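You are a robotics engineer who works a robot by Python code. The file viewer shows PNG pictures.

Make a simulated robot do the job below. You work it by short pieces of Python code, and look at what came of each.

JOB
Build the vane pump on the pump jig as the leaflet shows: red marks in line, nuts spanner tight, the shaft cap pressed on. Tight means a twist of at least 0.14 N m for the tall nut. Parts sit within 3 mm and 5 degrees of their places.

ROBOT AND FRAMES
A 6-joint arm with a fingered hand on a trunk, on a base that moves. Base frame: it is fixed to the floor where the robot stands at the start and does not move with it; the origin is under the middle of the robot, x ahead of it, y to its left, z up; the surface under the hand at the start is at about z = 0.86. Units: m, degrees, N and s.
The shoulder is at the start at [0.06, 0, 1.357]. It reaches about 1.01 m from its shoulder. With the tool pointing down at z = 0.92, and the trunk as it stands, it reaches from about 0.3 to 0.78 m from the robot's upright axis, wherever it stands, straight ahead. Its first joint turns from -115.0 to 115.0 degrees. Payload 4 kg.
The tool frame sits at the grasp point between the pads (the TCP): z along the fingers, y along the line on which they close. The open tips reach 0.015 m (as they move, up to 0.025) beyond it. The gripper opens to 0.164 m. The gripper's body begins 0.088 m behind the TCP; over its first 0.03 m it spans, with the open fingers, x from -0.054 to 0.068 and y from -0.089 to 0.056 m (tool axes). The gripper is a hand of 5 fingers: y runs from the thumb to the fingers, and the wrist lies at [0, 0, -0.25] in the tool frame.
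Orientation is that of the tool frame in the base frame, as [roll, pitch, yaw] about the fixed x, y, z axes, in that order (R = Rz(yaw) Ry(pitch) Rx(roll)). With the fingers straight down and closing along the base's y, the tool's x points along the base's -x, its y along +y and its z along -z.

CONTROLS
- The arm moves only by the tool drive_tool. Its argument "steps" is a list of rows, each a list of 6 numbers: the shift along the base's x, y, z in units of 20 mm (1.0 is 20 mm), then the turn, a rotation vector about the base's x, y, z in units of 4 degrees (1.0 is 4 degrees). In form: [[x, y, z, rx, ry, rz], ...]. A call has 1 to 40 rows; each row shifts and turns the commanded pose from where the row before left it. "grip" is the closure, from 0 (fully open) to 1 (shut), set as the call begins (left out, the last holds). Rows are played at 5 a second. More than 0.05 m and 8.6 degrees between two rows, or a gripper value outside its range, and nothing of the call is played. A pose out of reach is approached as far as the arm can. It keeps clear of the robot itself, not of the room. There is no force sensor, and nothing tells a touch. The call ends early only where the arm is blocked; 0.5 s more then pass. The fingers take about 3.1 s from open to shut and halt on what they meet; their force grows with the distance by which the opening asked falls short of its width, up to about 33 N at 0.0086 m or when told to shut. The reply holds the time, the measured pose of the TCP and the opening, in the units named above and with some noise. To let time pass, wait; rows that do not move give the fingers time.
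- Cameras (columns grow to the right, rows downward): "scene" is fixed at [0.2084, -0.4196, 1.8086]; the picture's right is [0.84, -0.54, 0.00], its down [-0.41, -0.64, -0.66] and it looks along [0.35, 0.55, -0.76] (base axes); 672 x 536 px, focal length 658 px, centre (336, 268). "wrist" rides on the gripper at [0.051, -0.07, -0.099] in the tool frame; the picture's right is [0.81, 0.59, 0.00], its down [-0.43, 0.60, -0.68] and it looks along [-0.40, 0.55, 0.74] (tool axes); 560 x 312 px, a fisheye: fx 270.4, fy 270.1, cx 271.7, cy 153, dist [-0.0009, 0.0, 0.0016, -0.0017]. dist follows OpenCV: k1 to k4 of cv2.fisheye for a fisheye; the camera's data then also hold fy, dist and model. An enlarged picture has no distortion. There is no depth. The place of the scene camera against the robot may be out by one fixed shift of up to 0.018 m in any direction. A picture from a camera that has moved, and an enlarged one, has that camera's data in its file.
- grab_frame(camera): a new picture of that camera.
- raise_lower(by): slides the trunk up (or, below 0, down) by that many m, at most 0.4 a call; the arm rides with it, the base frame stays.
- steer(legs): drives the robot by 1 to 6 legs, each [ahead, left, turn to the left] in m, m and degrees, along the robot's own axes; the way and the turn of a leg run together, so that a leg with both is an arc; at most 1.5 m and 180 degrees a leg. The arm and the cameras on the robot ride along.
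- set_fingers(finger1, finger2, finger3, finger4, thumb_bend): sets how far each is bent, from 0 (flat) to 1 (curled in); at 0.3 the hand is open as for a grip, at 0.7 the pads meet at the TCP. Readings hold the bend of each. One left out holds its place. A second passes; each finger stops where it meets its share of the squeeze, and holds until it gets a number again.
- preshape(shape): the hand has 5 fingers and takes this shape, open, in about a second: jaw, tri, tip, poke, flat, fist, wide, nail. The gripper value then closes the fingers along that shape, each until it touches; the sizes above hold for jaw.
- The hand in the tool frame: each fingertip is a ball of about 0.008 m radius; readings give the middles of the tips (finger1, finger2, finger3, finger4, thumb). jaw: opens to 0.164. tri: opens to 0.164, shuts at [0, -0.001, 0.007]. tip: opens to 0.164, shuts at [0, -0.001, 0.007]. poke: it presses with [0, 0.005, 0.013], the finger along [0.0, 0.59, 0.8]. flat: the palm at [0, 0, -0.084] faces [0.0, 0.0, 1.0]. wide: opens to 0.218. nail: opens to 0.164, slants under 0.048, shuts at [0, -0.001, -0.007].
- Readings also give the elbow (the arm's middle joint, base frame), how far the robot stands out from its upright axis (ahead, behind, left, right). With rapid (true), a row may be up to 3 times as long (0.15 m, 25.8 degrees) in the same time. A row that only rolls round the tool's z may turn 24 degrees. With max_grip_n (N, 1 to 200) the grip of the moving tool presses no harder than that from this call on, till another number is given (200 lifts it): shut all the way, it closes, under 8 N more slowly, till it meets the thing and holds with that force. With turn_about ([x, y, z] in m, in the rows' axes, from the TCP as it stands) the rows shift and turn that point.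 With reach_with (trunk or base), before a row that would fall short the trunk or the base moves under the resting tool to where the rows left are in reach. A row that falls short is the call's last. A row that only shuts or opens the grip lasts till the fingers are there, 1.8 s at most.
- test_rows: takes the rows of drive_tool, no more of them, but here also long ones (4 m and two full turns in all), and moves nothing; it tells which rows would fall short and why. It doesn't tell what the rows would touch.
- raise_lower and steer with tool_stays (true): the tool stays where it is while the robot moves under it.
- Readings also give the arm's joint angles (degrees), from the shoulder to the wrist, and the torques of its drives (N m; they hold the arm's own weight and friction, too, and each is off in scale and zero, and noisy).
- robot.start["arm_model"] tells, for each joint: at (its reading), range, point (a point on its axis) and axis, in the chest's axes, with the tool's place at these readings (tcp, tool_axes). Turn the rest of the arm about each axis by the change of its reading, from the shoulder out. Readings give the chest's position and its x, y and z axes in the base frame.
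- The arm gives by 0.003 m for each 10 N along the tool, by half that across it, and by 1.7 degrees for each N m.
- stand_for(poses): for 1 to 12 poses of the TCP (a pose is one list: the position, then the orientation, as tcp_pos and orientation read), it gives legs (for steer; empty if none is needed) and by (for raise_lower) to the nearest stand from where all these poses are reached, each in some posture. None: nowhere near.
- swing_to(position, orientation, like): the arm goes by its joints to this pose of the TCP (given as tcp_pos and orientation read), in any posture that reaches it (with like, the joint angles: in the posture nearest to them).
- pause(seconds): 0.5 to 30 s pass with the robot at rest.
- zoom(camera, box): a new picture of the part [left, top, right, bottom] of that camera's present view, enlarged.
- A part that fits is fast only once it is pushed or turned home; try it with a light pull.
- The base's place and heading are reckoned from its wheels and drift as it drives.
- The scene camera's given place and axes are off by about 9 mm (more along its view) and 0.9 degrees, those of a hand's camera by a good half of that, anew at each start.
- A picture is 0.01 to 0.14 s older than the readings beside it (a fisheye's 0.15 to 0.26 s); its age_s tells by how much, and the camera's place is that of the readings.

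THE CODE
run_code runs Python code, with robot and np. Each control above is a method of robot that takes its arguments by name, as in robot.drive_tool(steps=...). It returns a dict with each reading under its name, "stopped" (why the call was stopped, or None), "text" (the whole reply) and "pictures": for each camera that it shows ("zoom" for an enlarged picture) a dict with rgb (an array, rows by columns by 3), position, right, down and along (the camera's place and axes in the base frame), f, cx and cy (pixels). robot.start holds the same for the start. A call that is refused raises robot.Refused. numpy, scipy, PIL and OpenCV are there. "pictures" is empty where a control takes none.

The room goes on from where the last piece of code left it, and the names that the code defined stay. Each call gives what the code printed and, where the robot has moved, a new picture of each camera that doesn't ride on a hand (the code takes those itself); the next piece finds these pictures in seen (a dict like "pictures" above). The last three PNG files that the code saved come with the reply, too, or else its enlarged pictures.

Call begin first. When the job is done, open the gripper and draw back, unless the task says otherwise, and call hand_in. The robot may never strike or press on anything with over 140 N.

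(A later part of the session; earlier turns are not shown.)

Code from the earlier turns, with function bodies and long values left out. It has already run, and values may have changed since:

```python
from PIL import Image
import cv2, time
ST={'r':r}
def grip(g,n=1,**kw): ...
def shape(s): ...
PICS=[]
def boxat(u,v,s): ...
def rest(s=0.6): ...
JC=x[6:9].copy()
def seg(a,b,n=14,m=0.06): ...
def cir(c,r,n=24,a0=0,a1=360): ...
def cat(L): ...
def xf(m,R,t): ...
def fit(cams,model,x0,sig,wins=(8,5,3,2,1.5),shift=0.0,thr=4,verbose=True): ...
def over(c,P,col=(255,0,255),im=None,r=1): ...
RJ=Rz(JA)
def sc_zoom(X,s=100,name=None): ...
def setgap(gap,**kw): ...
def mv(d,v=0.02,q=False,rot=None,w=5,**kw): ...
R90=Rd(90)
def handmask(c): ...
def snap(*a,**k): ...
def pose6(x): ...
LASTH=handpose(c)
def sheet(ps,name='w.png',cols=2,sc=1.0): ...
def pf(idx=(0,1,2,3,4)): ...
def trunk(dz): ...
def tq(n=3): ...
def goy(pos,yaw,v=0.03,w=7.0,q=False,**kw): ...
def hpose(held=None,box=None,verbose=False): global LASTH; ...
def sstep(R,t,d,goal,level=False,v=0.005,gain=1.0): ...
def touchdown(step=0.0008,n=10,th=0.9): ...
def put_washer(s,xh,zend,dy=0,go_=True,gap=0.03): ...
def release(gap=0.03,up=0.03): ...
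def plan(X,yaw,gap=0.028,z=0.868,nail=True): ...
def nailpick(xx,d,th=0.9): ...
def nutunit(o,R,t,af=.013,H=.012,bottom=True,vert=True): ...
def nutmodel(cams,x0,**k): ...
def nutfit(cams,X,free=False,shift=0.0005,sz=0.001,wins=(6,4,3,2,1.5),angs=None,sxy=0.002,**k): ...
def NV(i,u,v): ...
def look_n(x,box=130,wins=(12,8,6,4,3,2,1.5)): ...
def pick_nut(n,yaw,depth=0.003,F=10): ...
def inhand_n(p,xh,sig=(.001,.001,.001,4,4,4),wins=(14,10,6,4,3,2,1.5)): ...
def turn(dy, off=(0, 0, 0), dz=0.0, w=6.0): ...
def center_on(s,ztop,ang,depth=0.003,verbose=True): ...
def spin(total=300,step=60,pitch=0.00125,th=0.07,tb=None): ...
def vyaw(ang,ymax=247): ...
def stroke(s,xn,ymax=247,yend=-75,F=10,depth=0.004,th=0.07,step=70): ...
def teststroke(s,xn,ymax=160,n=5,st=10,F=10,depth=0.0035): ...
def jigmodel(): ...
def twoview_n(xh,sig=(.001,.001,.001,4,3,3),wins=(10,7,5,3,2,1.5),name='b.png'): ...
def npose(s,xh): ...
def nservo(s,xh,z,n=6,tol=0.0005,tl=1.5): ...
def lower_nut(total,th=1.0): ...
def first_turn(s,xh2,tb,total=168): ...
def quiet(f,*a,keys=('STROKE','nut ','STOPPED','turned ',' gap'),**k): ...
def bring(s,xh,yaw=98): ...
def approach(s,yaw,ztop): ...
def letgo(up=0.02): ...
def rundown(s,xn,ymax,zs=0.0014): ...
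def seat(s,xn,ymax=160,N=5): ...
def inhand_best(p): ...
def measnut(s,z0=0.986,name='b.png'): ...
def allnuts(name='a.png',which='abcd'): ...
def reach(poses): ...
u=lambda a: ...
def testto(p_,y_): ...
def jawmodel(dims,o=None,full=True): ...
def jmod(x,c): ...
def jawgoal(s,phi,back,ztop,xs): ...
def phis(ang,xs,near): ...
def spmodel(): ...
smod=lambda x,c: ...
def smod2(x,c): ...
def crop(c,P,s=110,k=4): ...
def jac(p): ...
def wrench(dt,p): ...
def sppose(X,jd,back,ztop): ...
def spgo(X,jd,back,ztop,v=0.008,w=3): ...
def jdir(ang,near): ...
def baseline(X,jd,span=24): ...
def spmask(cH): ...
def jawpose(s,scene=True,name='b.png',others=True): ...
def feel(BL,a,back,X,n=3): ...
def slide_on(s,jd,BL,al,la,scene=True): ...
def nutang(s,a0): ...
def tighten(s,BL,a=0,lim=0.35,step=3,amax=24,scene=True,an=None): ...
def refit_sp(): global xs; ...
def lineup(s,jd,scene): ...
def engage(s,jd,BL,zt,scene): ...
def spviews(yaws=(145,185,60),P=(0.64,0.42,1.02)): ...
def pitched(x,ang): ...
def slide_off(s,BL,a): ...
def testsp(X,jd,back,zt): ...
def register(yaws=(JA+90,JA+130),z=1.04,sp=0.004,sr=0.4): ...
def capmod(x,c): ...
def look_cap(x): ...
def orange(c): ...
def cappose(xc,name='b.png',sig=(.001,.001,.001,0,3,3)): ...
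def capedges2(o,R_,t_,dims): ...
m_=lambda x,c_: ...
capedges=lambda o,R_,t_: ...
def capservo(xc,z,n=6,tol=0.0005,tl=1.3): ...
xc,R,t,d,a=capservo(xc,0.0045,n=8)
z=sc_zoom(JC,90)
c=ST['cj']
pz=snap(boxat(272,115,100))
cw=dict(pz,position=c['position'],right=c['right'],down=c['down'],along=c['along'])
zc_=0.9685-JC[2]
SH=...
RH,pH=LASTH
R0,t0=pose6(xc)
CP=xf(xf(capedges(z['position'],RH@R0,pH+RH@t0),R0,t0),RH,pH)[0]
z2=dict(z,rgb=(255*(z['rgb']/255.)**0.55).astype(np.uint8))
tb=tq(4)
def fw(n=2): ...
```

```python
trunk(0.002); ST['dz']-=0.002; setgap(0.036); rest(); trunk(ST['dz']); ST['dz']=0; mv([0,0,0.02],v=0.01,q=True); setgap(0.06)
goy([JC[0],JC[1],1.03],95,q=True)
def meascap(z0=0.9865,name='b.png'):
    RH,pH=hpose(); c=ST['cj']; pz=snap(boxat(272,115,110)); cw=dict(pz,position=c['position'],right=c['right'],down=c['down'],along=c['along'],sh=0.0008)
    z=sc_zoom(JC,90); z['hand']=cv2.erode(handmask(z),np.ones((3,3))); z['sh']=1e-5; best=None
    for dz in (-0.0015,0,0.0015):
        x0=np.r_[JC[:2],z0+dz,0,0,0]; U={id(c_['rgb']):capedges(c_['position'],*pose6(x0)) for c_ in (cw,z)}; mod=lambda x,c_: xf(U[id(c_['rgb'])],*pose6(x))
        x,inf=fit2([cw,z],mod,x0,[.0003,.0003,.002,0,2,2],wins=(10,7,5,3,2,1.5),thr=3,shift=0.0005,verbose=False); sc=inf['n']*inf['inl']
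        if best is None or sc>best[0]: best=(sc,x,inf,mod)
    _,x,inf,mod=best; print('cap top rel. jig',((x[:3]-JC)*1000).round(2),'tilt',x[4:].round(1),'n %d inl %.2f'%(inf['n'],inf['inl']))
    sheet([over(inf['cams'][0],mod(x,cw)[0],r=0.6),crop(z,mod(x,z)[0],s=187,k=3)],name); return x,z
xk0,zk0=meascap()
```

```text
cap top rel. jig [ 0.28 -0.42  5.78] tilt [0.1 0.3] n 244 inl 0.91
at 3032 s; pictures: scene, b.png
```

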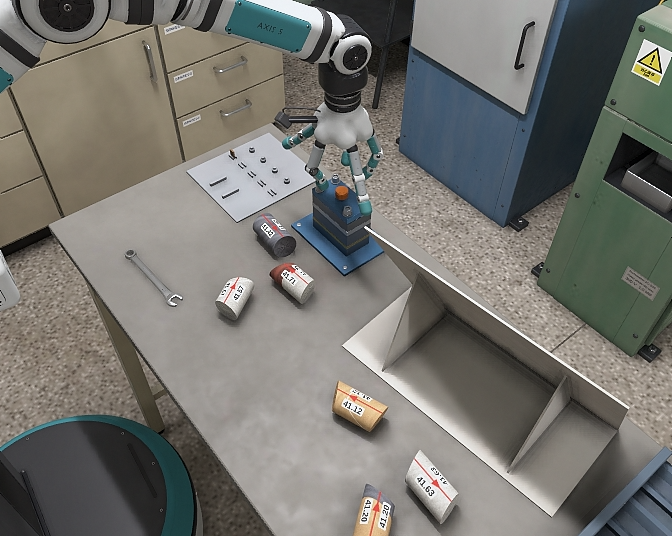

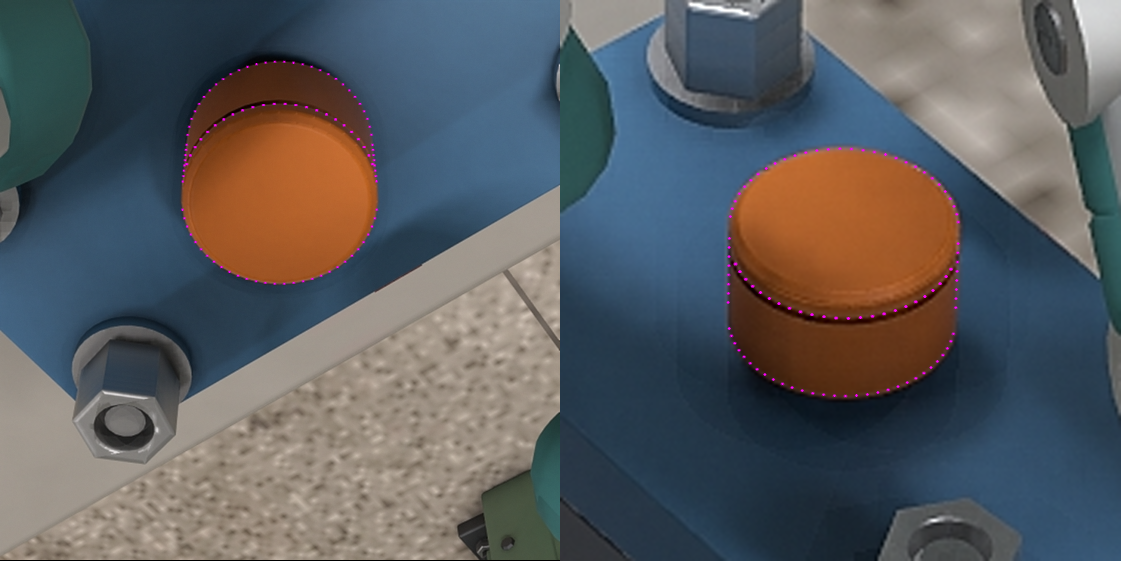

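```python
r=grip(1.0,n=10,max_grip_n=200); rest(); pf()
goy([JC[0],JC[1],1.010],95,v=0.008,q=True)
for i in range(3):
    RH,pH=hpose(); d=np.r_[xk0[:2],0]-np.r_[pH[:2],0]; print(d*1000,pH[2])
    if np.hypot(*d[:2])<0.001: break
    mv(d,v=0.005,q=True)
def capz(x0):
    z=sc_zoom(JC,90); z['hand']=cv2.erode(handmask(z),np.ones((3,3))); P,Tn=capedges(z['position'],*pose6(x0)); k=slice(30,108); best=None
    for dz in (0,-0.001,-0.002,-0.003):
        x,inf=fit([z],lambda x,c_: xf((P[k],Tn[k]),*pose6(x)),x0+[0,0,dz,0,0,0],[.0001,.0001,.002,0,0,0],wins=(5,3,2,1.5),thr=3,verbose=False); sc=inf['n']*inf['inl']
        if best is None or sc>best[0]: best=(sc,x)
    return (best[1][2]-JC[2])*1000,crop(z,xf((P[k],Tn[k]),*pose6(best[1]))[0],s=150,k=2)
tb=tq(4); ST['dz']=0; trunk(1.0045-pH[2]); ST['dz']=pH[2]-1.0045; ims=[]
for i in range(16):
    trunk(-0.001); ST['dz']+=0.001; w=fw(); h,im=capz(xk0); ims.append(im); print(ST['r']['tcp_pos'],'F',w[:3].round(1),'cap %.2f'%h,np.array(ST['r']['fingertips'])[[1,2,4],2]*1000)
    if -w[2]>20: break
sheet(ims[-6:],'a.png',cols=6); sheet([snap(boxat(272,130,150))],'b.png')
```

```text
bend [0.17, 0.7, 0.67, 0.28, 0.7] [101.1 -32.6   0.2] [6.  5.3 6.7] [-5.4  4.4 10.4] [-88.4 -29.1   5.4] [ 0.1 -2.6  4.2]
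[1.5461 0.5821 0.    ] 1.0093960077471051
[0.4076 0.1776 0.    ] 1.0085108332642116
[0.7258, 0.3177, 1.0061] F [-0.   0.  -2.6] cap 5.76 [ 6.7 10.4  4.2]
[0.7261, 0.3176, 1.006] F [ 1.5 -0.4 -4.7] cap 5.76 [ 6.7 10.4  4.2]
[0.7261, 0.3177, 1.006] F [ 0.8  0.1 -6.7] cap 5.77 [ 6.7 10.4  4.2]
[0.7262, 0.3178, 1.0059] F [ 1.   0.2 -8.6] cap 5.77 [ 6.7 10.4  4.2]
[0.7263, 0.3179, 1.0059] F [  1.4   0.4 -10.5] cap 5.78 [ 6.7 10.4  4.2]
[0.7262, 0.3182, 1.0053] F [  2.2   0.1 -12.4] cap 5.78 [ 6.7 10.4  4.2]
[0.7261, 0.3179, 1.0053] F [  1.8  -0.8 -14. ] cap 5.77 [ 6.7 10.4  4.2]
[0.7263, 0.3181, 1.0052] F [  2.4  -0.  -15.6] cap 5.79 [ 6.7 10.4  4.2]
[0.7262, 0.3179, 1.0052] F [  2.   -1.  -17.5] cap 5.77 [ 6.7 10.4  4.2]
[0.7264, 0.3182, 1.0052] F [  2.6  -0.3 -19.2] cap 5.79 [ 6.7 10.4  4.2]
[0.7263, 0.318, 1.0051] F [  2.3  -1.1 -20.3] cap 5.78 [ 6.7 10.4  4.2]
at 3060 s; pictures: scene, a.png, b.png
```

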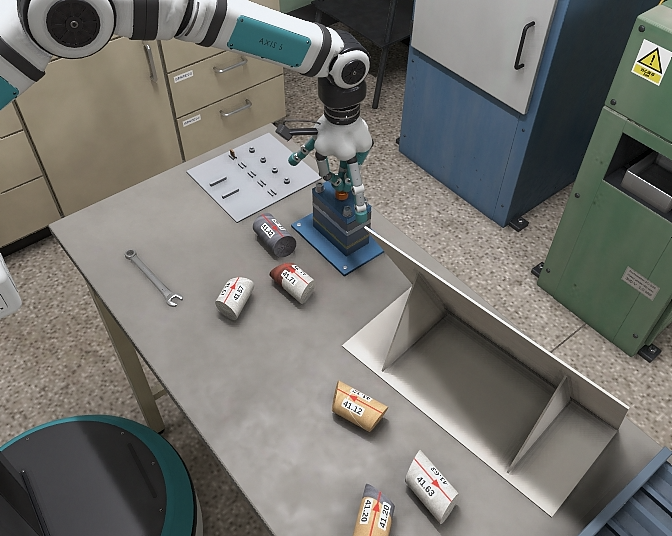

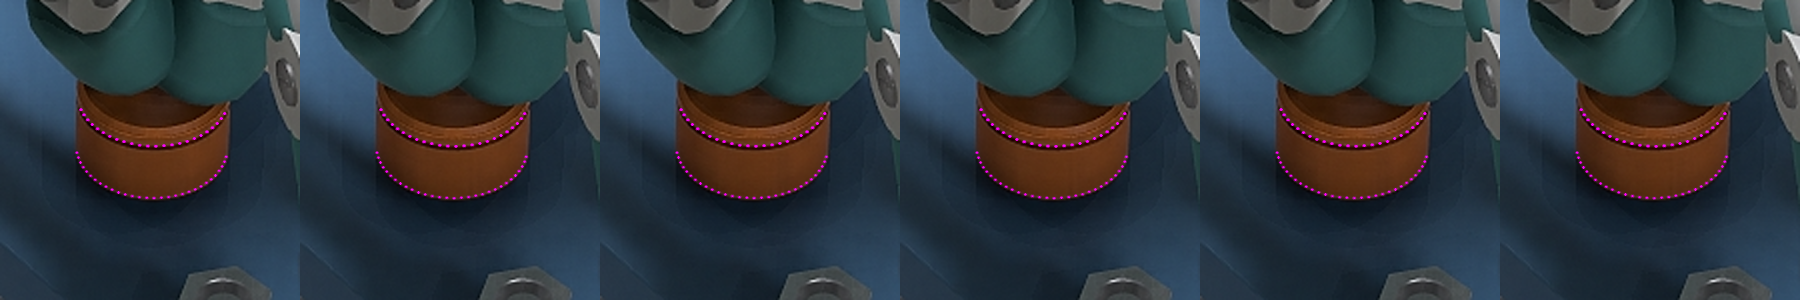

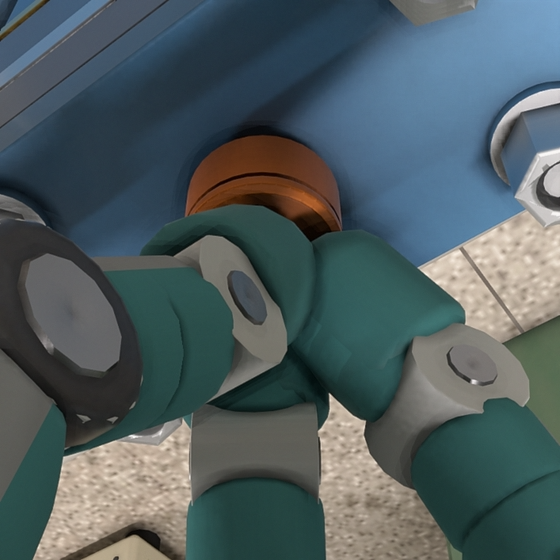

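```python
trunk(ST['dz']); ST['dz']=0; rest(); pf(); mv([0,0,0.003],v=0.005,q=True)
for i in range(4):
    RH,pH=hpose(); ft=np.array(ST['r']['fingertips'])[2]; tip=pH+RH@R90@ft; d=np.r_[JC[:2]-tip[:2],0]; print(d*1000,tip[2])
    if np.hypot(*d[:2])<0.001: break
    mv(d,v=0.005,q=True)
tb=tq(4); gap=tip[2]-0.008-0.9874; print(gap); trunk(-gap); ST['dz']=gap; ims=[]
for i in range(24):
    st=0.002 if i<5 else 0.001
    trunk(-st); ST['dz']+=st; w=fw(); h,im=capz(xk0); ims.append(im); print(ST['r']['tcp_pos'],'F',w[:3].round(1),'cap %.2f'%h,np.array(ST['r']['fingertips'])[2]*1000)
    if -w[2]>42 or np.hypot(*w[:2])>10: break
sheet(ims[-6:],'a.png',cols=6); sheet([snap(boxat(272,130,150))],'b.png')
```

```text
bend [0.17, 0.7, 0.67, 0.28, 0.7] [101.1 -32.6   0.2] [6.  5.3 6.7] [-5.4  4.4 10.4] [-88.4 -29.1   5.4] [ 0.1 -2.6  4.2]
[-4.4352  4.6323  0.    ] 1.0008951546703853
[-0.3457  0.0817  0.    ] 1.0009133624647604
0.0055133624647603074
[0.7221, 0.3222, 1.0056] F [-0.3  0.6 -2.4] cap 5.78 [-5.4  4.4 10.4]
[0.7221, 0.3221, 1.0055] F [-0.1  0.3 -6.5] cap 5.78 [-5.4  4.4 10.4]
[0.7224, 0.3223, 1.0054] F [  1.    0.3 -10.5] cap 5.79 [-5.4  4.4 10.4]
[0.7224, 0.3221, 1.0054] F [  1.2  -1.  -14.6] cap 5.78 [-5.4  4.4 10.4]
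[0.7224, 0.3221, 1.0053] F [  1.3  -1.  -16.1] cap 5.78 [-5.4  4.4 10.4]
[0.7225, 0.3222, 1.0053] F [  1.8  -0.8 -19.5] cap 5.79 [-5.4  4.4 10.4]
[0.7225, 0.3222, 1.0053] F [  1.7  -0.8 -19.3] cap 5.79 [-5.4  4.4 10.4]
[0.7226, 0.3222, 1.0052] F [  1.7  -1.2 -21.3] cap 5.79 [-5.4  4.4 10.4]
[0.7226, 0.3222, 1.0052] F [  1.8  -1.1 -22.9] cap 5.79 [-5.4  4.4 10.4]
[0.7226, 0.3222, 1.0052] F [  1.9  -1.3 -24.7] cap 5.79 [-5.4  4.4 10.4]
[0.722, 0.3214, 1.0046] F [  2.3  -1.4 -26.5] cap 5.79 [-5.4  4.4 10.4]
[0.722, 0.3214, 1.0046] F [  2.4  -1.5 -28. ] cap 5.80 [-5.2  2.2 10.1]
[0.722, 0.3214, 1.0046] F [  2.5  -1.4 -29.6] cap 5.80 [-5.2  2.2 10.1]
[0.7221, 0.3215, 1.0045] F [  2.5  -1.4 -31.3] cap 5.80 [-5.2  2.2 10.1]
[0.7222, 0.3215, 1.0045] F [  2.6  -1.3 -32.9] cap 5.80 [-5.2  2.2 10.1]
[0.7223, 0.3215, 1.0044] F [  2.8  -1.5 -34.6] cap 5.79 [-5.2  2.2 10.1]
[0.7223, 0.3216, 1.0044] F [  3.1  -1.4 -36.2] cap 5.80 [-5.2  2.2 10.1]
[0.7226, 0.3227, 1.0047] F [  3.1  -1.6 -37.4] cap 5.80 [-5.2  2.2 10.1]
[0.7226, 0.3228, 1.0046] F [  3.3  -1.4 -39.2] cap 5.81 [-5.2  2.2 10.1]
[0.7228, 0.3229, 1.0046] F [  3.7  -1.9 -41.5] cap 5.82 [-5.2  2.2 10.1]
[0.723, 0.323, 1.0045] F [  4.1  -1.9 -43. ] cap 5.83 [-5.2  2.2 10.1]
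at 3099 s; pictures: scene, a.png, b.png
```

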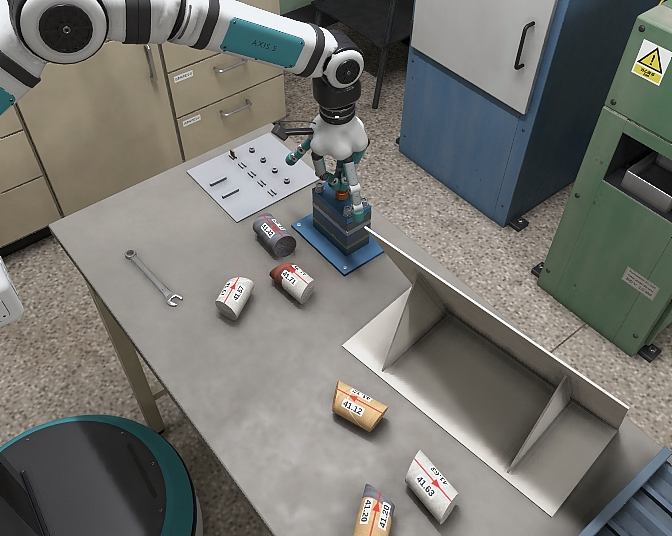

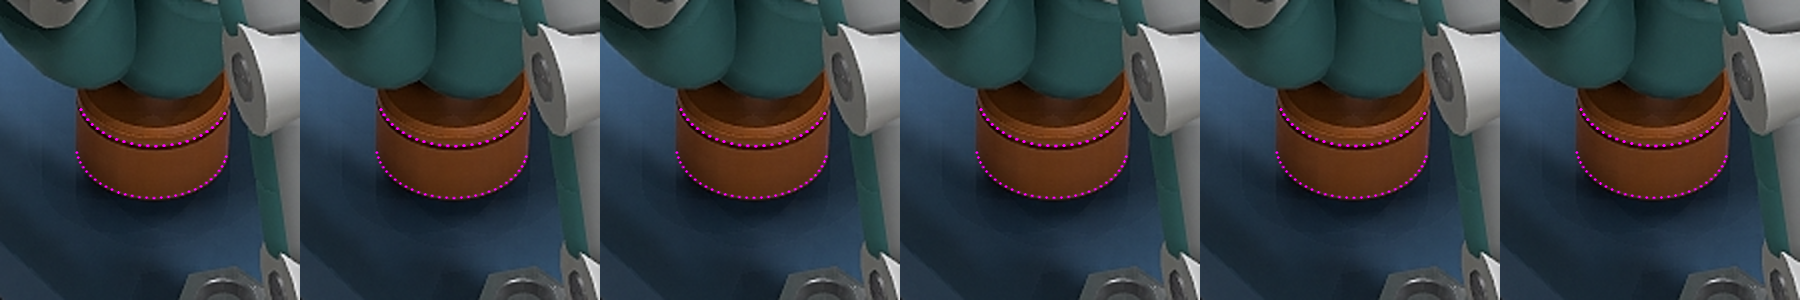

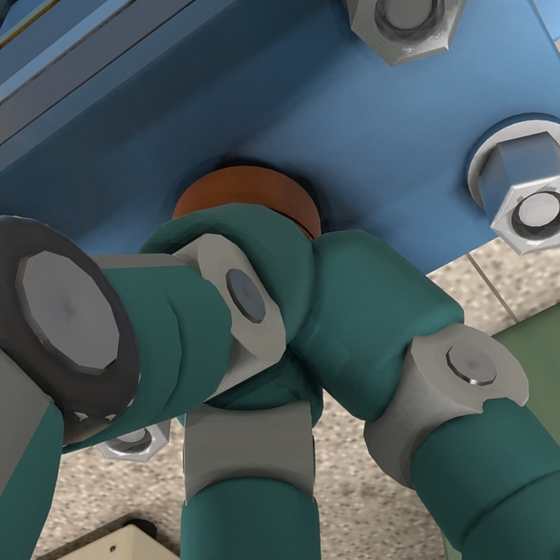

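```python
trunk(ST['dz']/2); trunk(ST['dz']/2); ST['dz']=0; mv([0,0,0.012],v=0.008,q=True); setgap(0.040)
goy([JC[0],JC[1],1.012],95,v=0.008,q=True); xk1,zk1=meascap(name='a.png')
goy([JC[0],JC[1],0.996],95,v=0.006,q=True)
for i in range(3):
    RH,pH=hpose(); d=np.r_[xk1[:2]-pH[:2],0]; print(d*1000,pH[2])
    if np.hypot(*d[:2])<0.0008: break
    mv(d,v=0.005,q=True)
ST['dz']=pH[2]-0.9888; trunk(-ST['dz']); tb=tq(4)
r=grip(1.0,n=4,max_grip_n=8); rest(0.8); print(r['finger_gap'],fw(3)[:3].round(1)); ims=[]
for i in range(6):
    trunk(0.0007); ST['dz']-=0.0007; w=fw(3); h,im=capz(xk1); ims.append(im); print(ST['r']['tcp_pos'],'F',w[:3].round(1),'cap %.2f'%h)
    if w[2]>1.6 or h>7: break
sheet(ims[-6:],'b.png',cols=6)
```

```text
cap top rel. jig [ 0.28 -0.42  5.77] tilt [0.1 0.3] n 242 inl 0.91
[ 1.0267 -0.2284  0.    ] 0.9950331711516829
[-0.035   0.2802  0.    ] 0.9951194205634997
0.0197 [-1.4 -0.5  0.8]
[0.7262, 0.3163, 0.9892] F [-1.5 -0.6  0.8] cap 5.71
[0.7262, 0.3164, 0.9894] F [-1.2  0.1  2.3] cap 5.70
at 3118 s; pictures: scene, a.png, b.png
```

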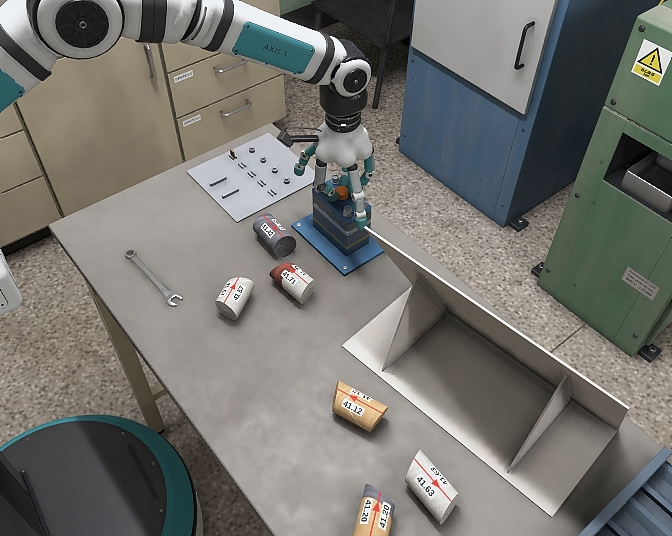

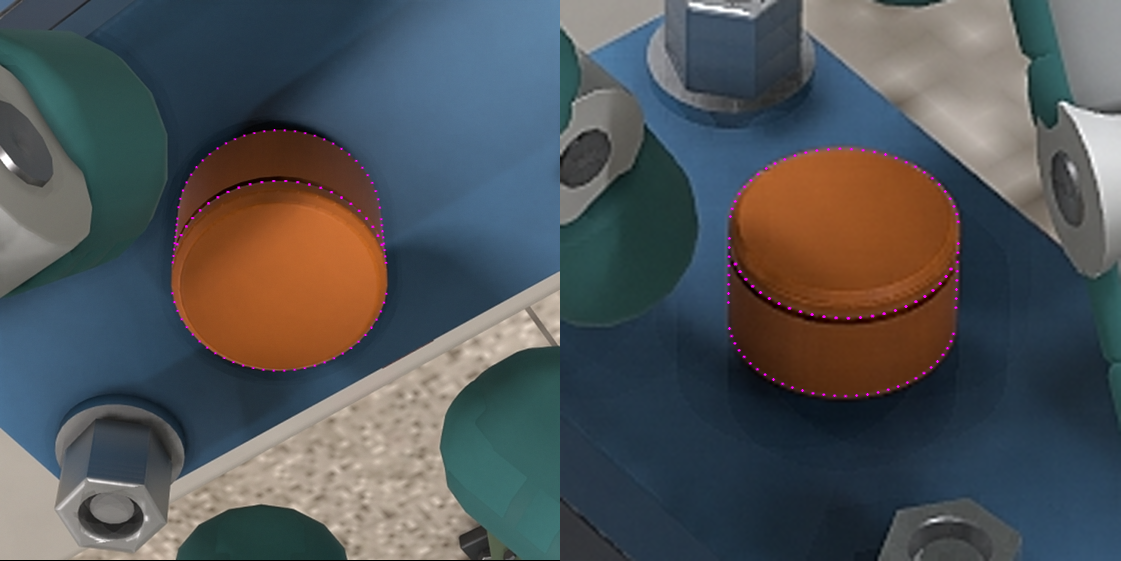

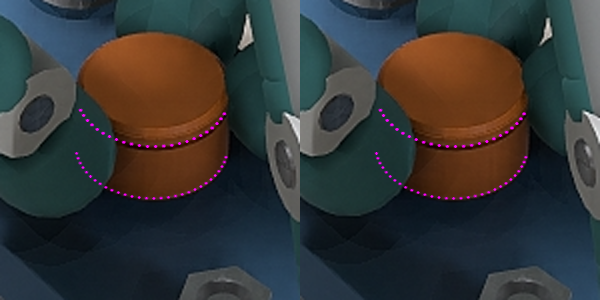

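```python
def capxy(x0):
    z=sc_zoom(JC,90); z['hand']=np.maximum(cv2.erode(handmask(z),np.ones((3,3))),1-cv2.dilate(orange(z).astype(np.float32),np.ones((9,9)))); P,Tn=capedges(z['position'],*pose6(x0))
    rr=np.r_[z['right'][:2],0]; rr/=np.linalg.norm(rr)
    x,inf=fit([z],lambda x,c_: xf((P,Tn),*pose6(x0+np.r_[x[0]*rr+[0,0,x[1]],0,0,0])),[0,0],[.001,.001],wins=(5,3,2,1.5),thr=3,verbose=False); return (x*1000).round(2),inf['n']
print(capxy(xk1),fw(3)[:3].round(1))
trunk(0.0007); ST['dz']-=0.0007; print(fw(3)[:3].round(1),capxy(xk1))
trunk(-0.0021); ST['dz']+=0.0021; print(fw(3)[:3].round(1),capxy(xk1))
setgap(0.040); rest(); print(capxy(xk1)); trunk(ST['dz']); ST['dz']=0; mv([0,0,0.02],v=0.01,q=True); setgap(0.06)
goy([JC[0],JC[1],1.03],95,q=True); xk2,zk2=meascap()
```

```text
(array([-0.03, -0.05]), 70) [-1.2  0.2  2.4]
[ 0.6 -1.1  3.8] (array([ 0.03, -0.02]), 70)
[-0.4 -0.1 -0.3] (array([-0.01, -0.04]), 70)
(array([ 0.02, -0.  ]), 124)
cap top rel. jig [ 0.26 -0.44  5.8 ] tilt [0.1 0.2] n 242 inl 0.91
at 3130 s; pictures: scene, b.png
```

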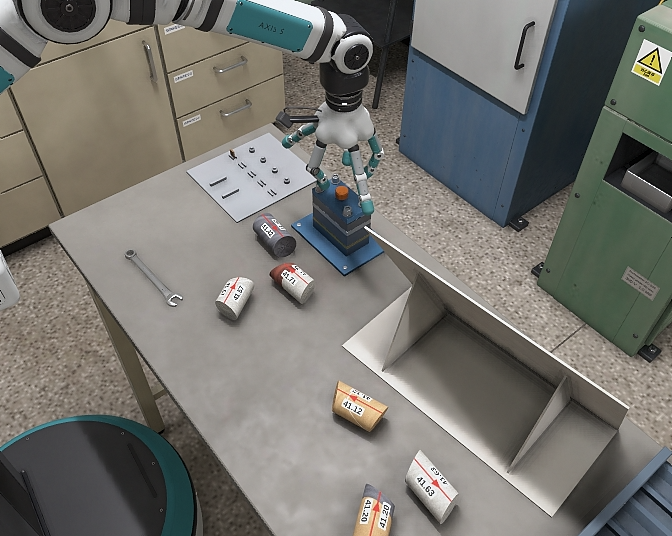

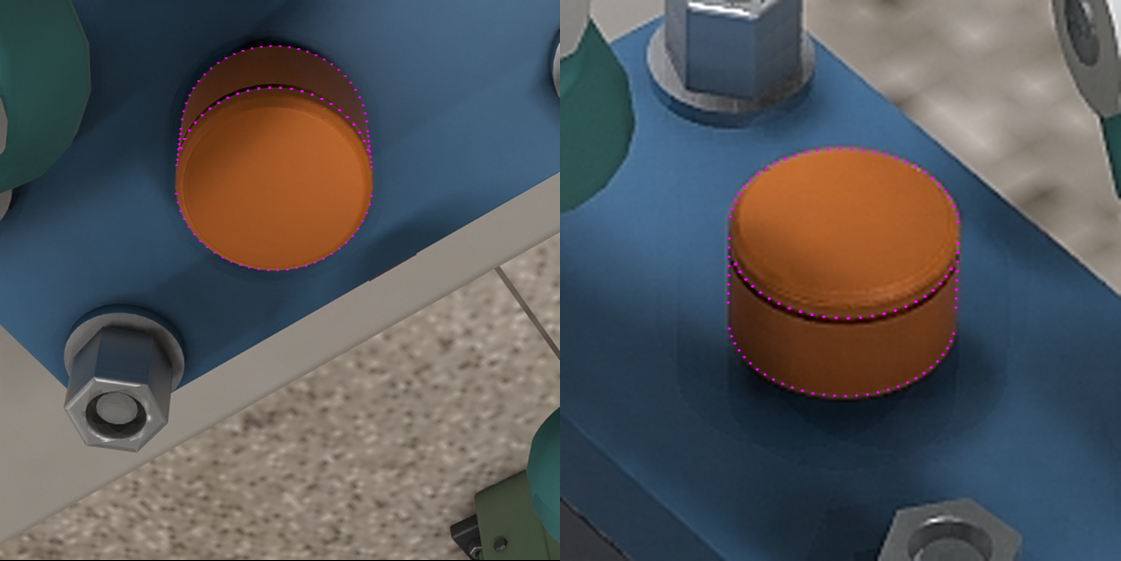

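```python
print(type(PICS),len(PICS))
try:
    it=PICS.items() if isinstance(PICS,dict) else enumerate(PICS)
    L=[(k,p_) for k,p_ in it if isinstance(p_,dict) and 'position' in p_ and p_['position'][1]<0.2]
    print([(k,p_['position'].round(2).tolist(),p_['along'].round(2).tolist(),round(p_['f'])) for k,p_ in L][:60])
except Exception as e: print(e)
import glob; print(sorted(glob.glob('*.png'))[:60])
```

```text
<class 'list'> 829
[(21, [0.69, 0.17, 1.28], [0.18, 0.65, -0.73], 270), (22, [0.69, 0.17, 1.28], [0.18, 0.65, -0.73], 946), (23, [0.78, 0.18, 1.28], [-0.28, 0.62, -0.73], 270), (24, [0.78, 0.18, 1.28], [-0.28, 0.62, -0.73], 930), (35, [0.63, 0.19, 1.27], [0.39, 0.55, -0.74], 270), (36, [0.63, 0.19, 1.27], [0.39, 0.55, -0.74], 910), (37, [0.76, 0.16, 1.27], [-0.17, 0.66, -0.73], 270), (38, [0.76, 0.16, 1.27], [-0.17, 0.66, -0.73], 950), (75, [0.24, 0.09, 1.19], [0.67, 0.05, -0.74], 270), (76, [0.24, 0.09, 1.19], [0.67, 0.05, -0.74], 493), (77, [0.31, 0.05, 1.19], [0.29, 0.61, -0.74], 270), (78, [0.31, 0.05, 1.19], [0.29, 0.61, -0.74], 493), (227, [0.47, -0.06, 1.02], [-0.48, 0.48, -0.74], 412), (228, [0.47, -0.07, 1.03], [-0.48, 0.48, -0.73], 412), (317, [0.49, 0.08, 1.02], [-0.4, 0.54, -0.74], 412), (318, [0.49, 0.07, 0.98], [-0.4, 0.54, -0.74], 412), (319, [0.49, 0.07, 0.98], [-0.4, 0.54, -0.74], 412), (320, [0.49, 0.07, 1.03], [-0.4, 0.54, -0.74], 412), (412, [0.74, 0.19, 1.1], [-0.22, 0.64, -0.73], 394), (413, [0.74, 0.19, 1.08], [-0.25, 0.68, -0.69], 394), (414, [0.74, 0.19, 1.08], [-0.26, 0.68, -0.69], 394), (415, [0.74, 0.19, 1.08], [-0.26, 0.68, -0.69], 1328), (416, [0.74, 0.19, 1.07], [-0.25, 0.68, -0.69], 394), (417, [0.74, 0.19, 1.07], [-0.25, 0.68, -0.69], 1328), (429, [0.74, 0.2, 1.12], [-0.28, 0.62, -0.73], 1470), (430, [0.74, 0.2, 1.12], [-0.28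, 0.62, -0.73], 394), (431, [0.74, 0.18, 1.09], [-0.27, 0.69, -0.67], 394), (432, [0.74, 0.18, 1.09], [-0.27, 0.69, -0.68], 394), (433, [0.74, 0.18, 1.09], [-0.27, 0.69, -0.68], 1470), (434, [0.74, 0.18, 1.09], [-0.27, 0.69, -0.68], 1470), (435, [0.74, 0.18, 1.09], [-0.27, 0.69, -0.68], 394), (436, [0.74, 0.18, 1.09], [-0.27, 0.69, -0.68], 1470), (437, [0.74, 0.18, 1.09], [-0.27, 0.69, -0.68], 394), (438, [0.74, 0.18, 1.09], [-0.27, 0.69, -0.67], 1470), (439, [0.74, 0.18, 1.09], [-0.27, 0.69, -0.67], 394), (440, [0.74, 0.18, 1.09], [-0.27, 0.69, -0.68], 1470), (441, [0.74, 0.18, 1.09], [-0.27, 0.69, -0.68], 394), (442, [0.74, 0.18, 1.08], [-0.27, 0.69, -0.67], 1470), (443, [0.74, 0.18, 1.08], [-0.27, 0.69, -0.67], 394), (444, [0.74, 0.18, 1.08], [-0.27, 0.69, -0.67], 1470), (445, [0.74, 0.18, 1.08], [-0.27, 0.69, -0.67], 394), (446, [0.74, 0.18, 1.08], [-0.27, 0.69, -0.68], 1470), (447, [0.74, 0.18, 1.08], [-0.27, 0.69, -0.68], 394), (448, [0.74, 0.18, 1.08], [-0.27, 0.69, -0.68], 1110), (449, [0.74, 0.18, 1.08], [-0.27, 0.69, -0.68], 270), (450, [0.74, 0.18, 1.08], [-0.27, 0.69, -0.68], 1110), (460, [0.75, 0.2, 1.1], [-0.32, 0.6, -0.73], 1101), (461, [0.75, 0.2, 1.09], [-0.32, 0.6, -0.73], 1101), (462, [0.75, 0.2, 1.09], [-0.32, 0.6, -0.73], 1110), (466, [0.69, 0.19, 1.1], [0.17, 0.65, -0.74], 1101), (467, [0.69, 0.19, 1.09], [0.17, 0.65, -0.74], 1101), (468, [0.69, 0.19, 1.09], [0.17, 0.65, -0.74], 1101), (469, [0.69, 0.19, 1.09], [0.17, 0.65, -0.74], 1328), (473, [0.74, 0.2, 1.1], [-0.27, 0.62, -0.74], 1101), (474, [0.74, 0.19, 1.09], [-0.27, 0.63, -0.73], 1101), (475, [0.74, 0.19, 1.08], [-0.27, 0.63, -0.73], 1328), (479, [0.75, 0.2, 1.09], [-0.29, 0.61, -0.74], 1101), (480, [0.75, 0.2, 1.09], [-0.29, 0.61, -0.74], 1101), (481, [0.75, 0.19, 1.08], [-0.29, 0.61, -0.74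], 1328), (661, [0.76, 0.19, 1.1], [-0.1, 0.67, -0.73], 1101)]
['a.png', 'b.png', 'l1.png', 'l2.png', 'l3.png', 'map.png', 'w.png', 'w0.png', 'z1.png', 'z2.png', 'zA.png', 'zB.png', 'zC.png']
at 3130 s; pictures: none, as the robot has not moved
```

```python
L=[(k,p_) for k,p_ in enumerate(PICS) if isinstance(p_,dict) and 'position' in p_ and p_['along'][1]<-0.2 and k<80]
print([(k,p_['position'].round(2).tolist(),p_['along'].round(2).tolist(),round(p_['f'])) for k,p_ in L])
sheet([np.array(Image.open(n).convert('RGB')) for n in ('l1.png','l2.png','l3.png')],'b.png',cols=3)
```

```text
[(0, [0.63, 0.49, 1.27], [0.16, -0.66, -0.73], 270), (1, [0.63, 0.49, 1.27], [0.16, -0.66, -0.73], 868), (2, [0.63, 0.49, 1.27], [0.16, -0.66, -0.73], 471), (3, [0.81, 0.42, 1.27], [-0.56, -0.38, -0.73], 270), (4, [0.81, 0.42, 1.27], [-0.56, -0.38, -0.73], 868), (5, [0.81, 0.42, 1.27], [-0.56, -0.38, -0.73], 471), (11, [0.8, 0.42, 1.17], [-0.39, -0.55, -0.73], 270), (12, [0.8, 0.42, 1.17], [-0.39, -0.55, -0.73], 679), (13, [0.72, 0.44, 1.17], [0.05, -0.68, -0.74], 270), (14, [0.72, 0.44, 1.17], [0.05, -0.68, -0.74], 748), (15, [0.63, 0.41, 1.18], [0.47, -0.49, -0.74], 270), (16, [0.63, 0.41, 1.18], [0.47, -0.49, -0.74], 712), (27, [0.61, 0.39, 1.3], [0.55, -0.4, -0.74], 270), (28, [0.61, 0.39, 1.3], [0.55, -0.4, -0.74], 988), (29, [0.62, 0.39, 1.2], [0.55, -0.4, -0.74], 270), (30, [0.62, 0.39, 1.2], [0.55, -0.4, -0.74], 762), (39, [0.61, 0.45, 1.17], [0.61, -0.5, -0.61], 270), (40, [0.61, 0.45, 1.17], [0.61, -0.5, -0.61], 776), (41, [0.68, 0.42, 1.17], [0.28, -0.62, -0.73], 270), (42, [0.68, 0.42, 1.17], [0.28, -0.62, -0.73], 679), (43, [0.72, 0.35, 1.22], [0.05, -0.41, -0.91], 270), (44, [0.72, 0.35, 1.22], [0.05, -0.41, -0.91], 940), (45, [0.72, 0.5, 1.16], [0.05, -0.84, -0.54], 270),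 (46, [0.72, 0.5, 1.16], [0.05, -0.84, -0.54], 762), (47, [0.72, 0.41, 1.21], [-0.19, -0.55, -0.81], 270), (48, [0.72, 0.41, 1.21], [-0.19, -0.55, -0.81], 807), (53, [0.77, 0.41, 1.17], [-0.29, -0.61, -0.73], 270), (54, [0.77, 0.41, 1.17], [-0.29, -0.61, -0.73], 667), (55, [0.57, 0.38, 1.15], [0.72, -0.39, -0.57], 270), (56, [0.57, 0.38, 1.15], [0.72, -0.39, -0.57], 670), (61, [0.6, 0.73, 1.16], [0.27, -0.62, -0.74], 270), (62, [0.6, 0.73, 1.16], [0.27, -0.62, -0.74], 638), (67, [0.37, 0.66, 1.19], [-0.07, -0.67, -0.74], 270), (68, [0.37, 0.66, 1.19], [-0.07, -0.67, -0.74], 471), (73, [0.32, 0.33, 1.19], [0.28, -0.62, -0.74], 270), (74, [0.32, 0.33, 1.19], [0.28, -0.62, -0.74], 494), (79, [0.43, 0.28, 1.21], [-0.19, -0.65, -0.74], 270)]
at 3130 s; pictures: b.png
```

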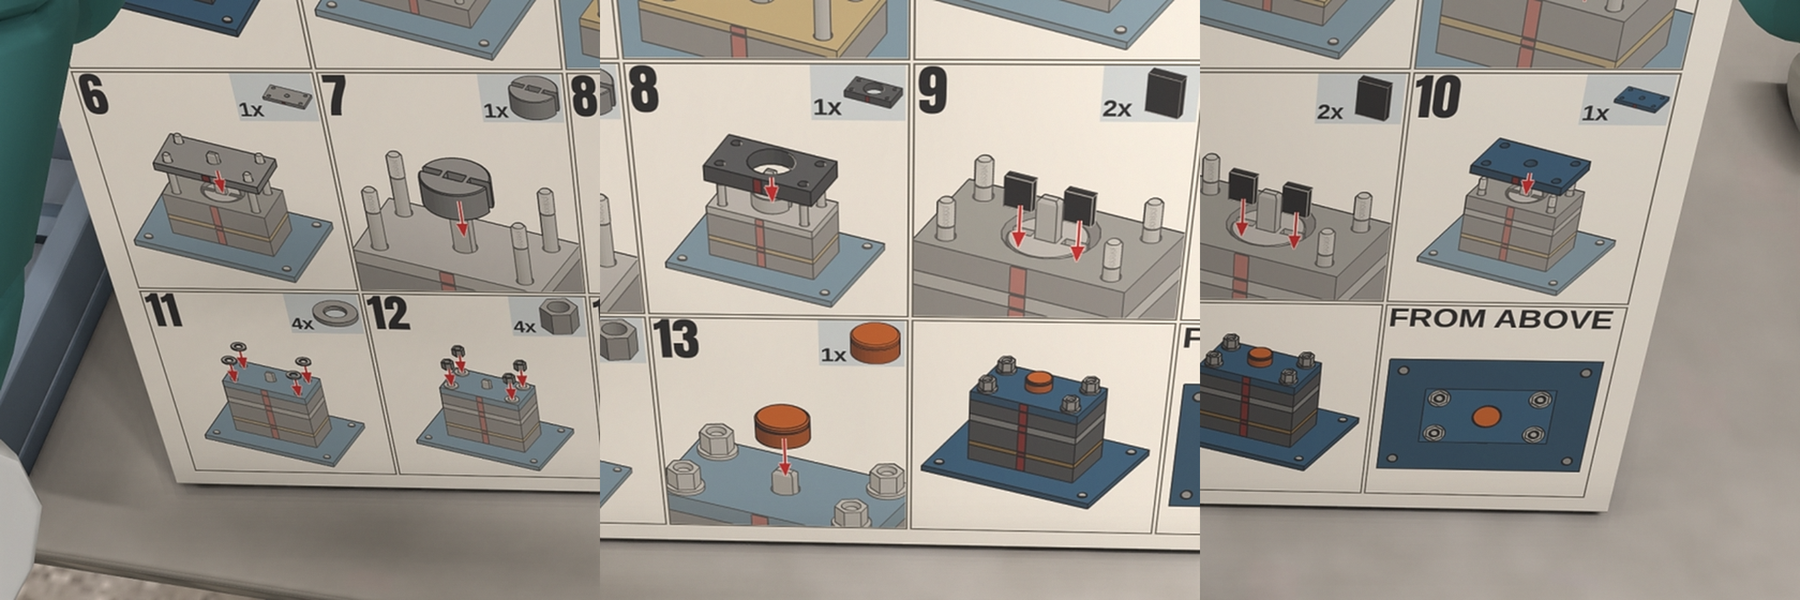

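```python
im=Image.open('l2.png').convert('RGB'); print(im.size); s_=im.size[0]/600
cr=im.crop((int(355*s_),int(345*s_),int(515*s_),int(485*s_))).resize((960,840),Image.BICUBIC); cr.save('a.png')
mv([0,0,0.03],v=0.015,q=True); setgap(0.10)
goy([0.745,0.34,1.06],-35,q=True); rest()
p1=snap(boxat(272,120,260))
sheet([p1],'b.png')
```

```text
(1120, 1120)
at 3137 s; pictures: scene, a.png, b.png
```

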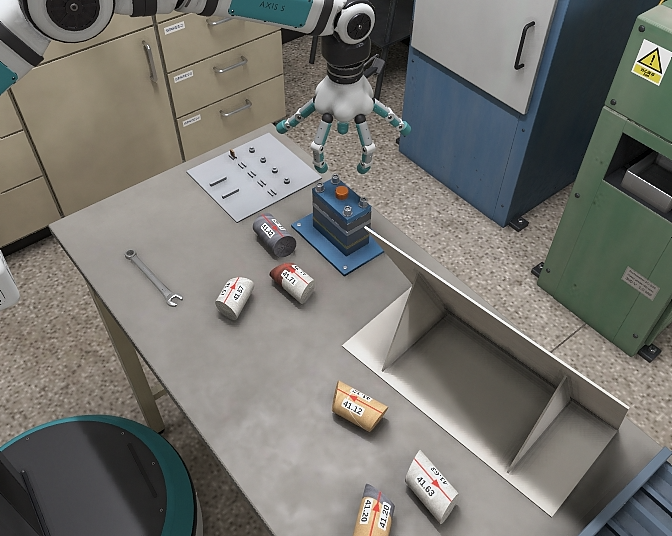

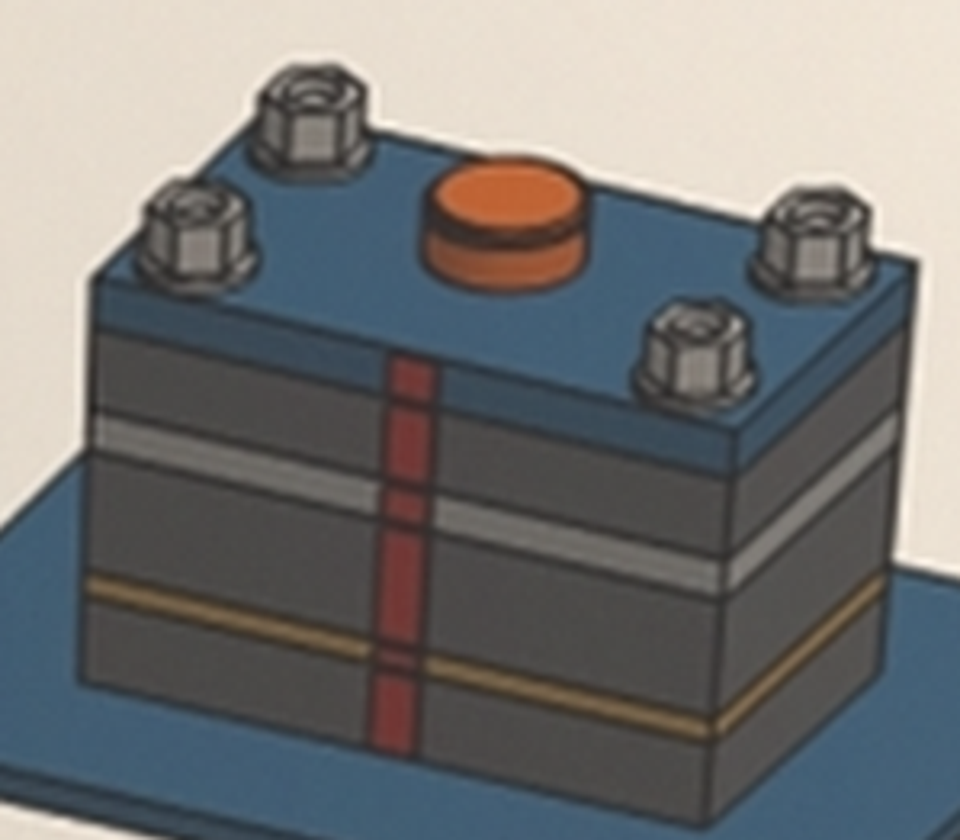

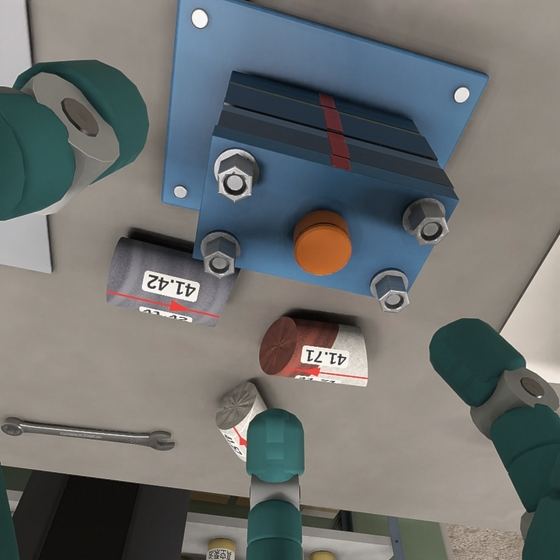

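```python
mv([0,0,0.06],v=0.02,q=True); goy([0.50,0.45,1.18],60,q=True); shape('jaw'); grip(0.0,n=4); goy([0.42,0.62,1.20],60,q=True); rest(5)
N3=allnuts('a.png'); z=sc_zoom(JC,90); print(capxy(xk2))
now=robot.grab_frame(camera='scene')['pictures']['scene']; st=robot.start['pictures']['scene']
sheet([st,now],'b.png'); print(ST['r']['text'][:300])
```

```text
nut a [-0.09  0.09  1.75] ang 45.3 n 81 inl 0.68
nut b [-0.05  0.06  1.63] ang 42.8 n 81 inl 0.72
nut c [ 0.12 -0.06  1.98] ang 10.3 n 80 inl 0.68
nut d [ 0.22 -0.14  1.65] ang 16.6 n 76 inl 0.57
(array([-0.01,  1.79]), 66)
time: 3150.7
tcp_pos: [0.4197, 0.622, 1.2005]
orientation: [179.9, 0.0, 59.9]
finger_gap: 0.1629
shape: jaw
bend: [0.3, 0.3, 0.3, 0.3, 0.28]
fingertips: [[0.0871, -0.0282, 0.0075], [0.0531, 0.0712, 0.0072], [-0.053, 0.0736, 0.0071], [-0.0864, -0.0281, 0.0076], [-0.0007, -0.0897, 0.0057]]
joint angle
at 3151 s; pictures: scene, a.png, b.png
```

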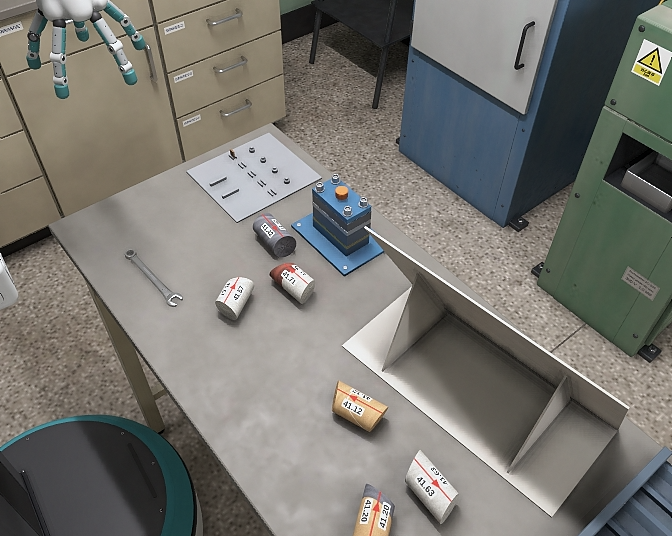

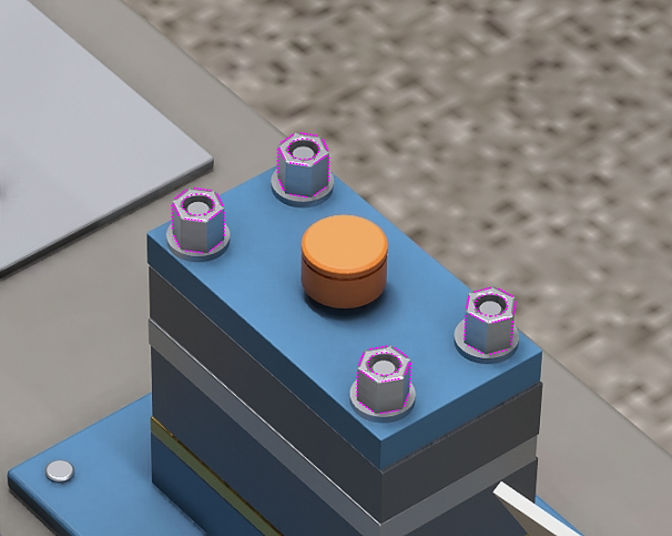

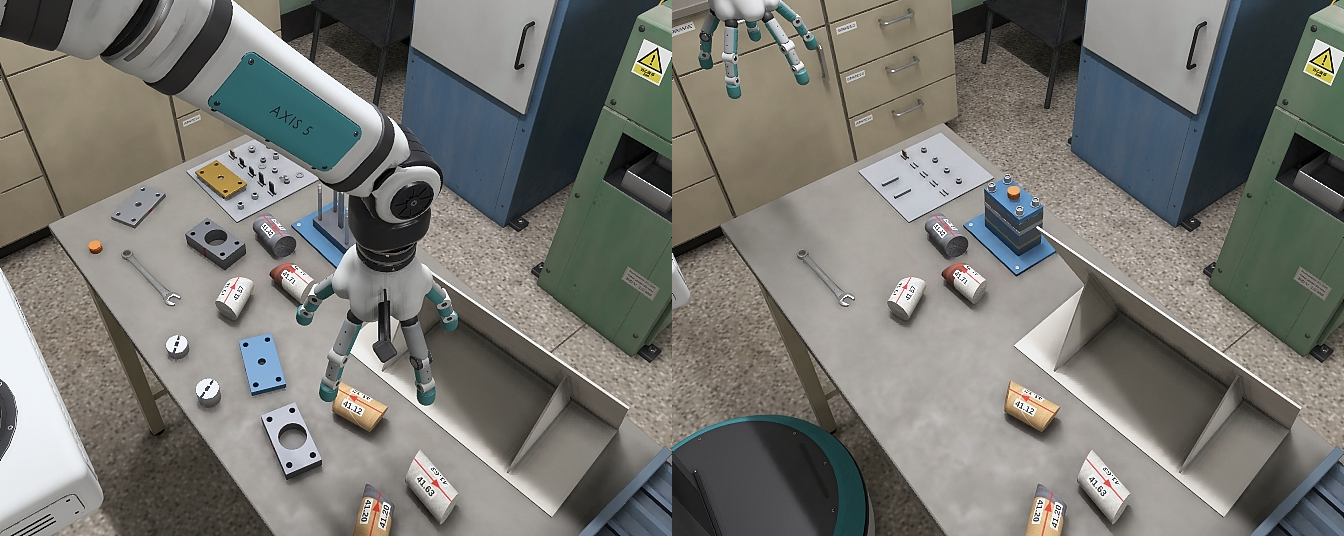

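```python
z=sc_zoom(JC,90); z['hand']=np.zeros(z['rgb'].shape[:2],np.float32); P,Tn=capedges(z['position'],*pose6(xk2))
x,inf=fit([z],lambda x,c_: xf((P,Tn),*pose6(x)),xk2,[.0003,.0003,.002,0,0,0],wins=(8,5,3,2,1.5),thr=3); print((x[:3]-xk2[:3])*1000)
Pw=xf((P,Tn),*pose6(xk2))[0]; sheet([crop(zk2,Pw,s=150,k=4),crop(z,Pw,s=150,k=4)],'b.png')
```

```text
fit [0.7257 0.3137 0.987  0.     0.0554 0.2456] n 118/124 med 0.20 inl 0.88
[-0.161  -0.2409  0.2574]
at 3151 s; pictures: b.png
```

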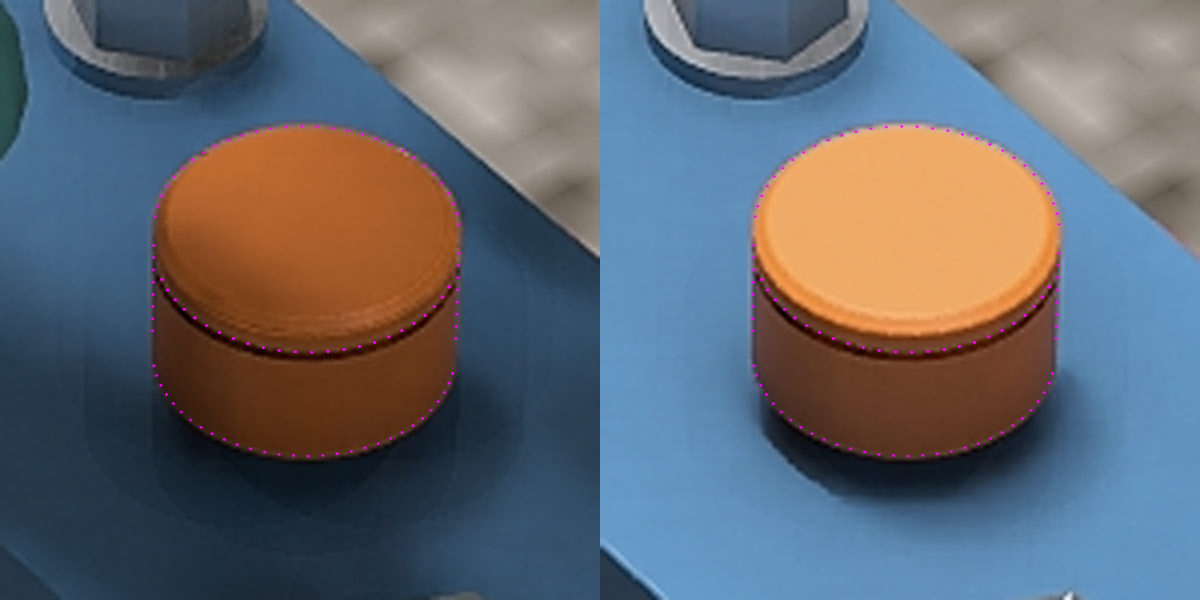

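Request:
hand_in()

```text
Handed in.
```

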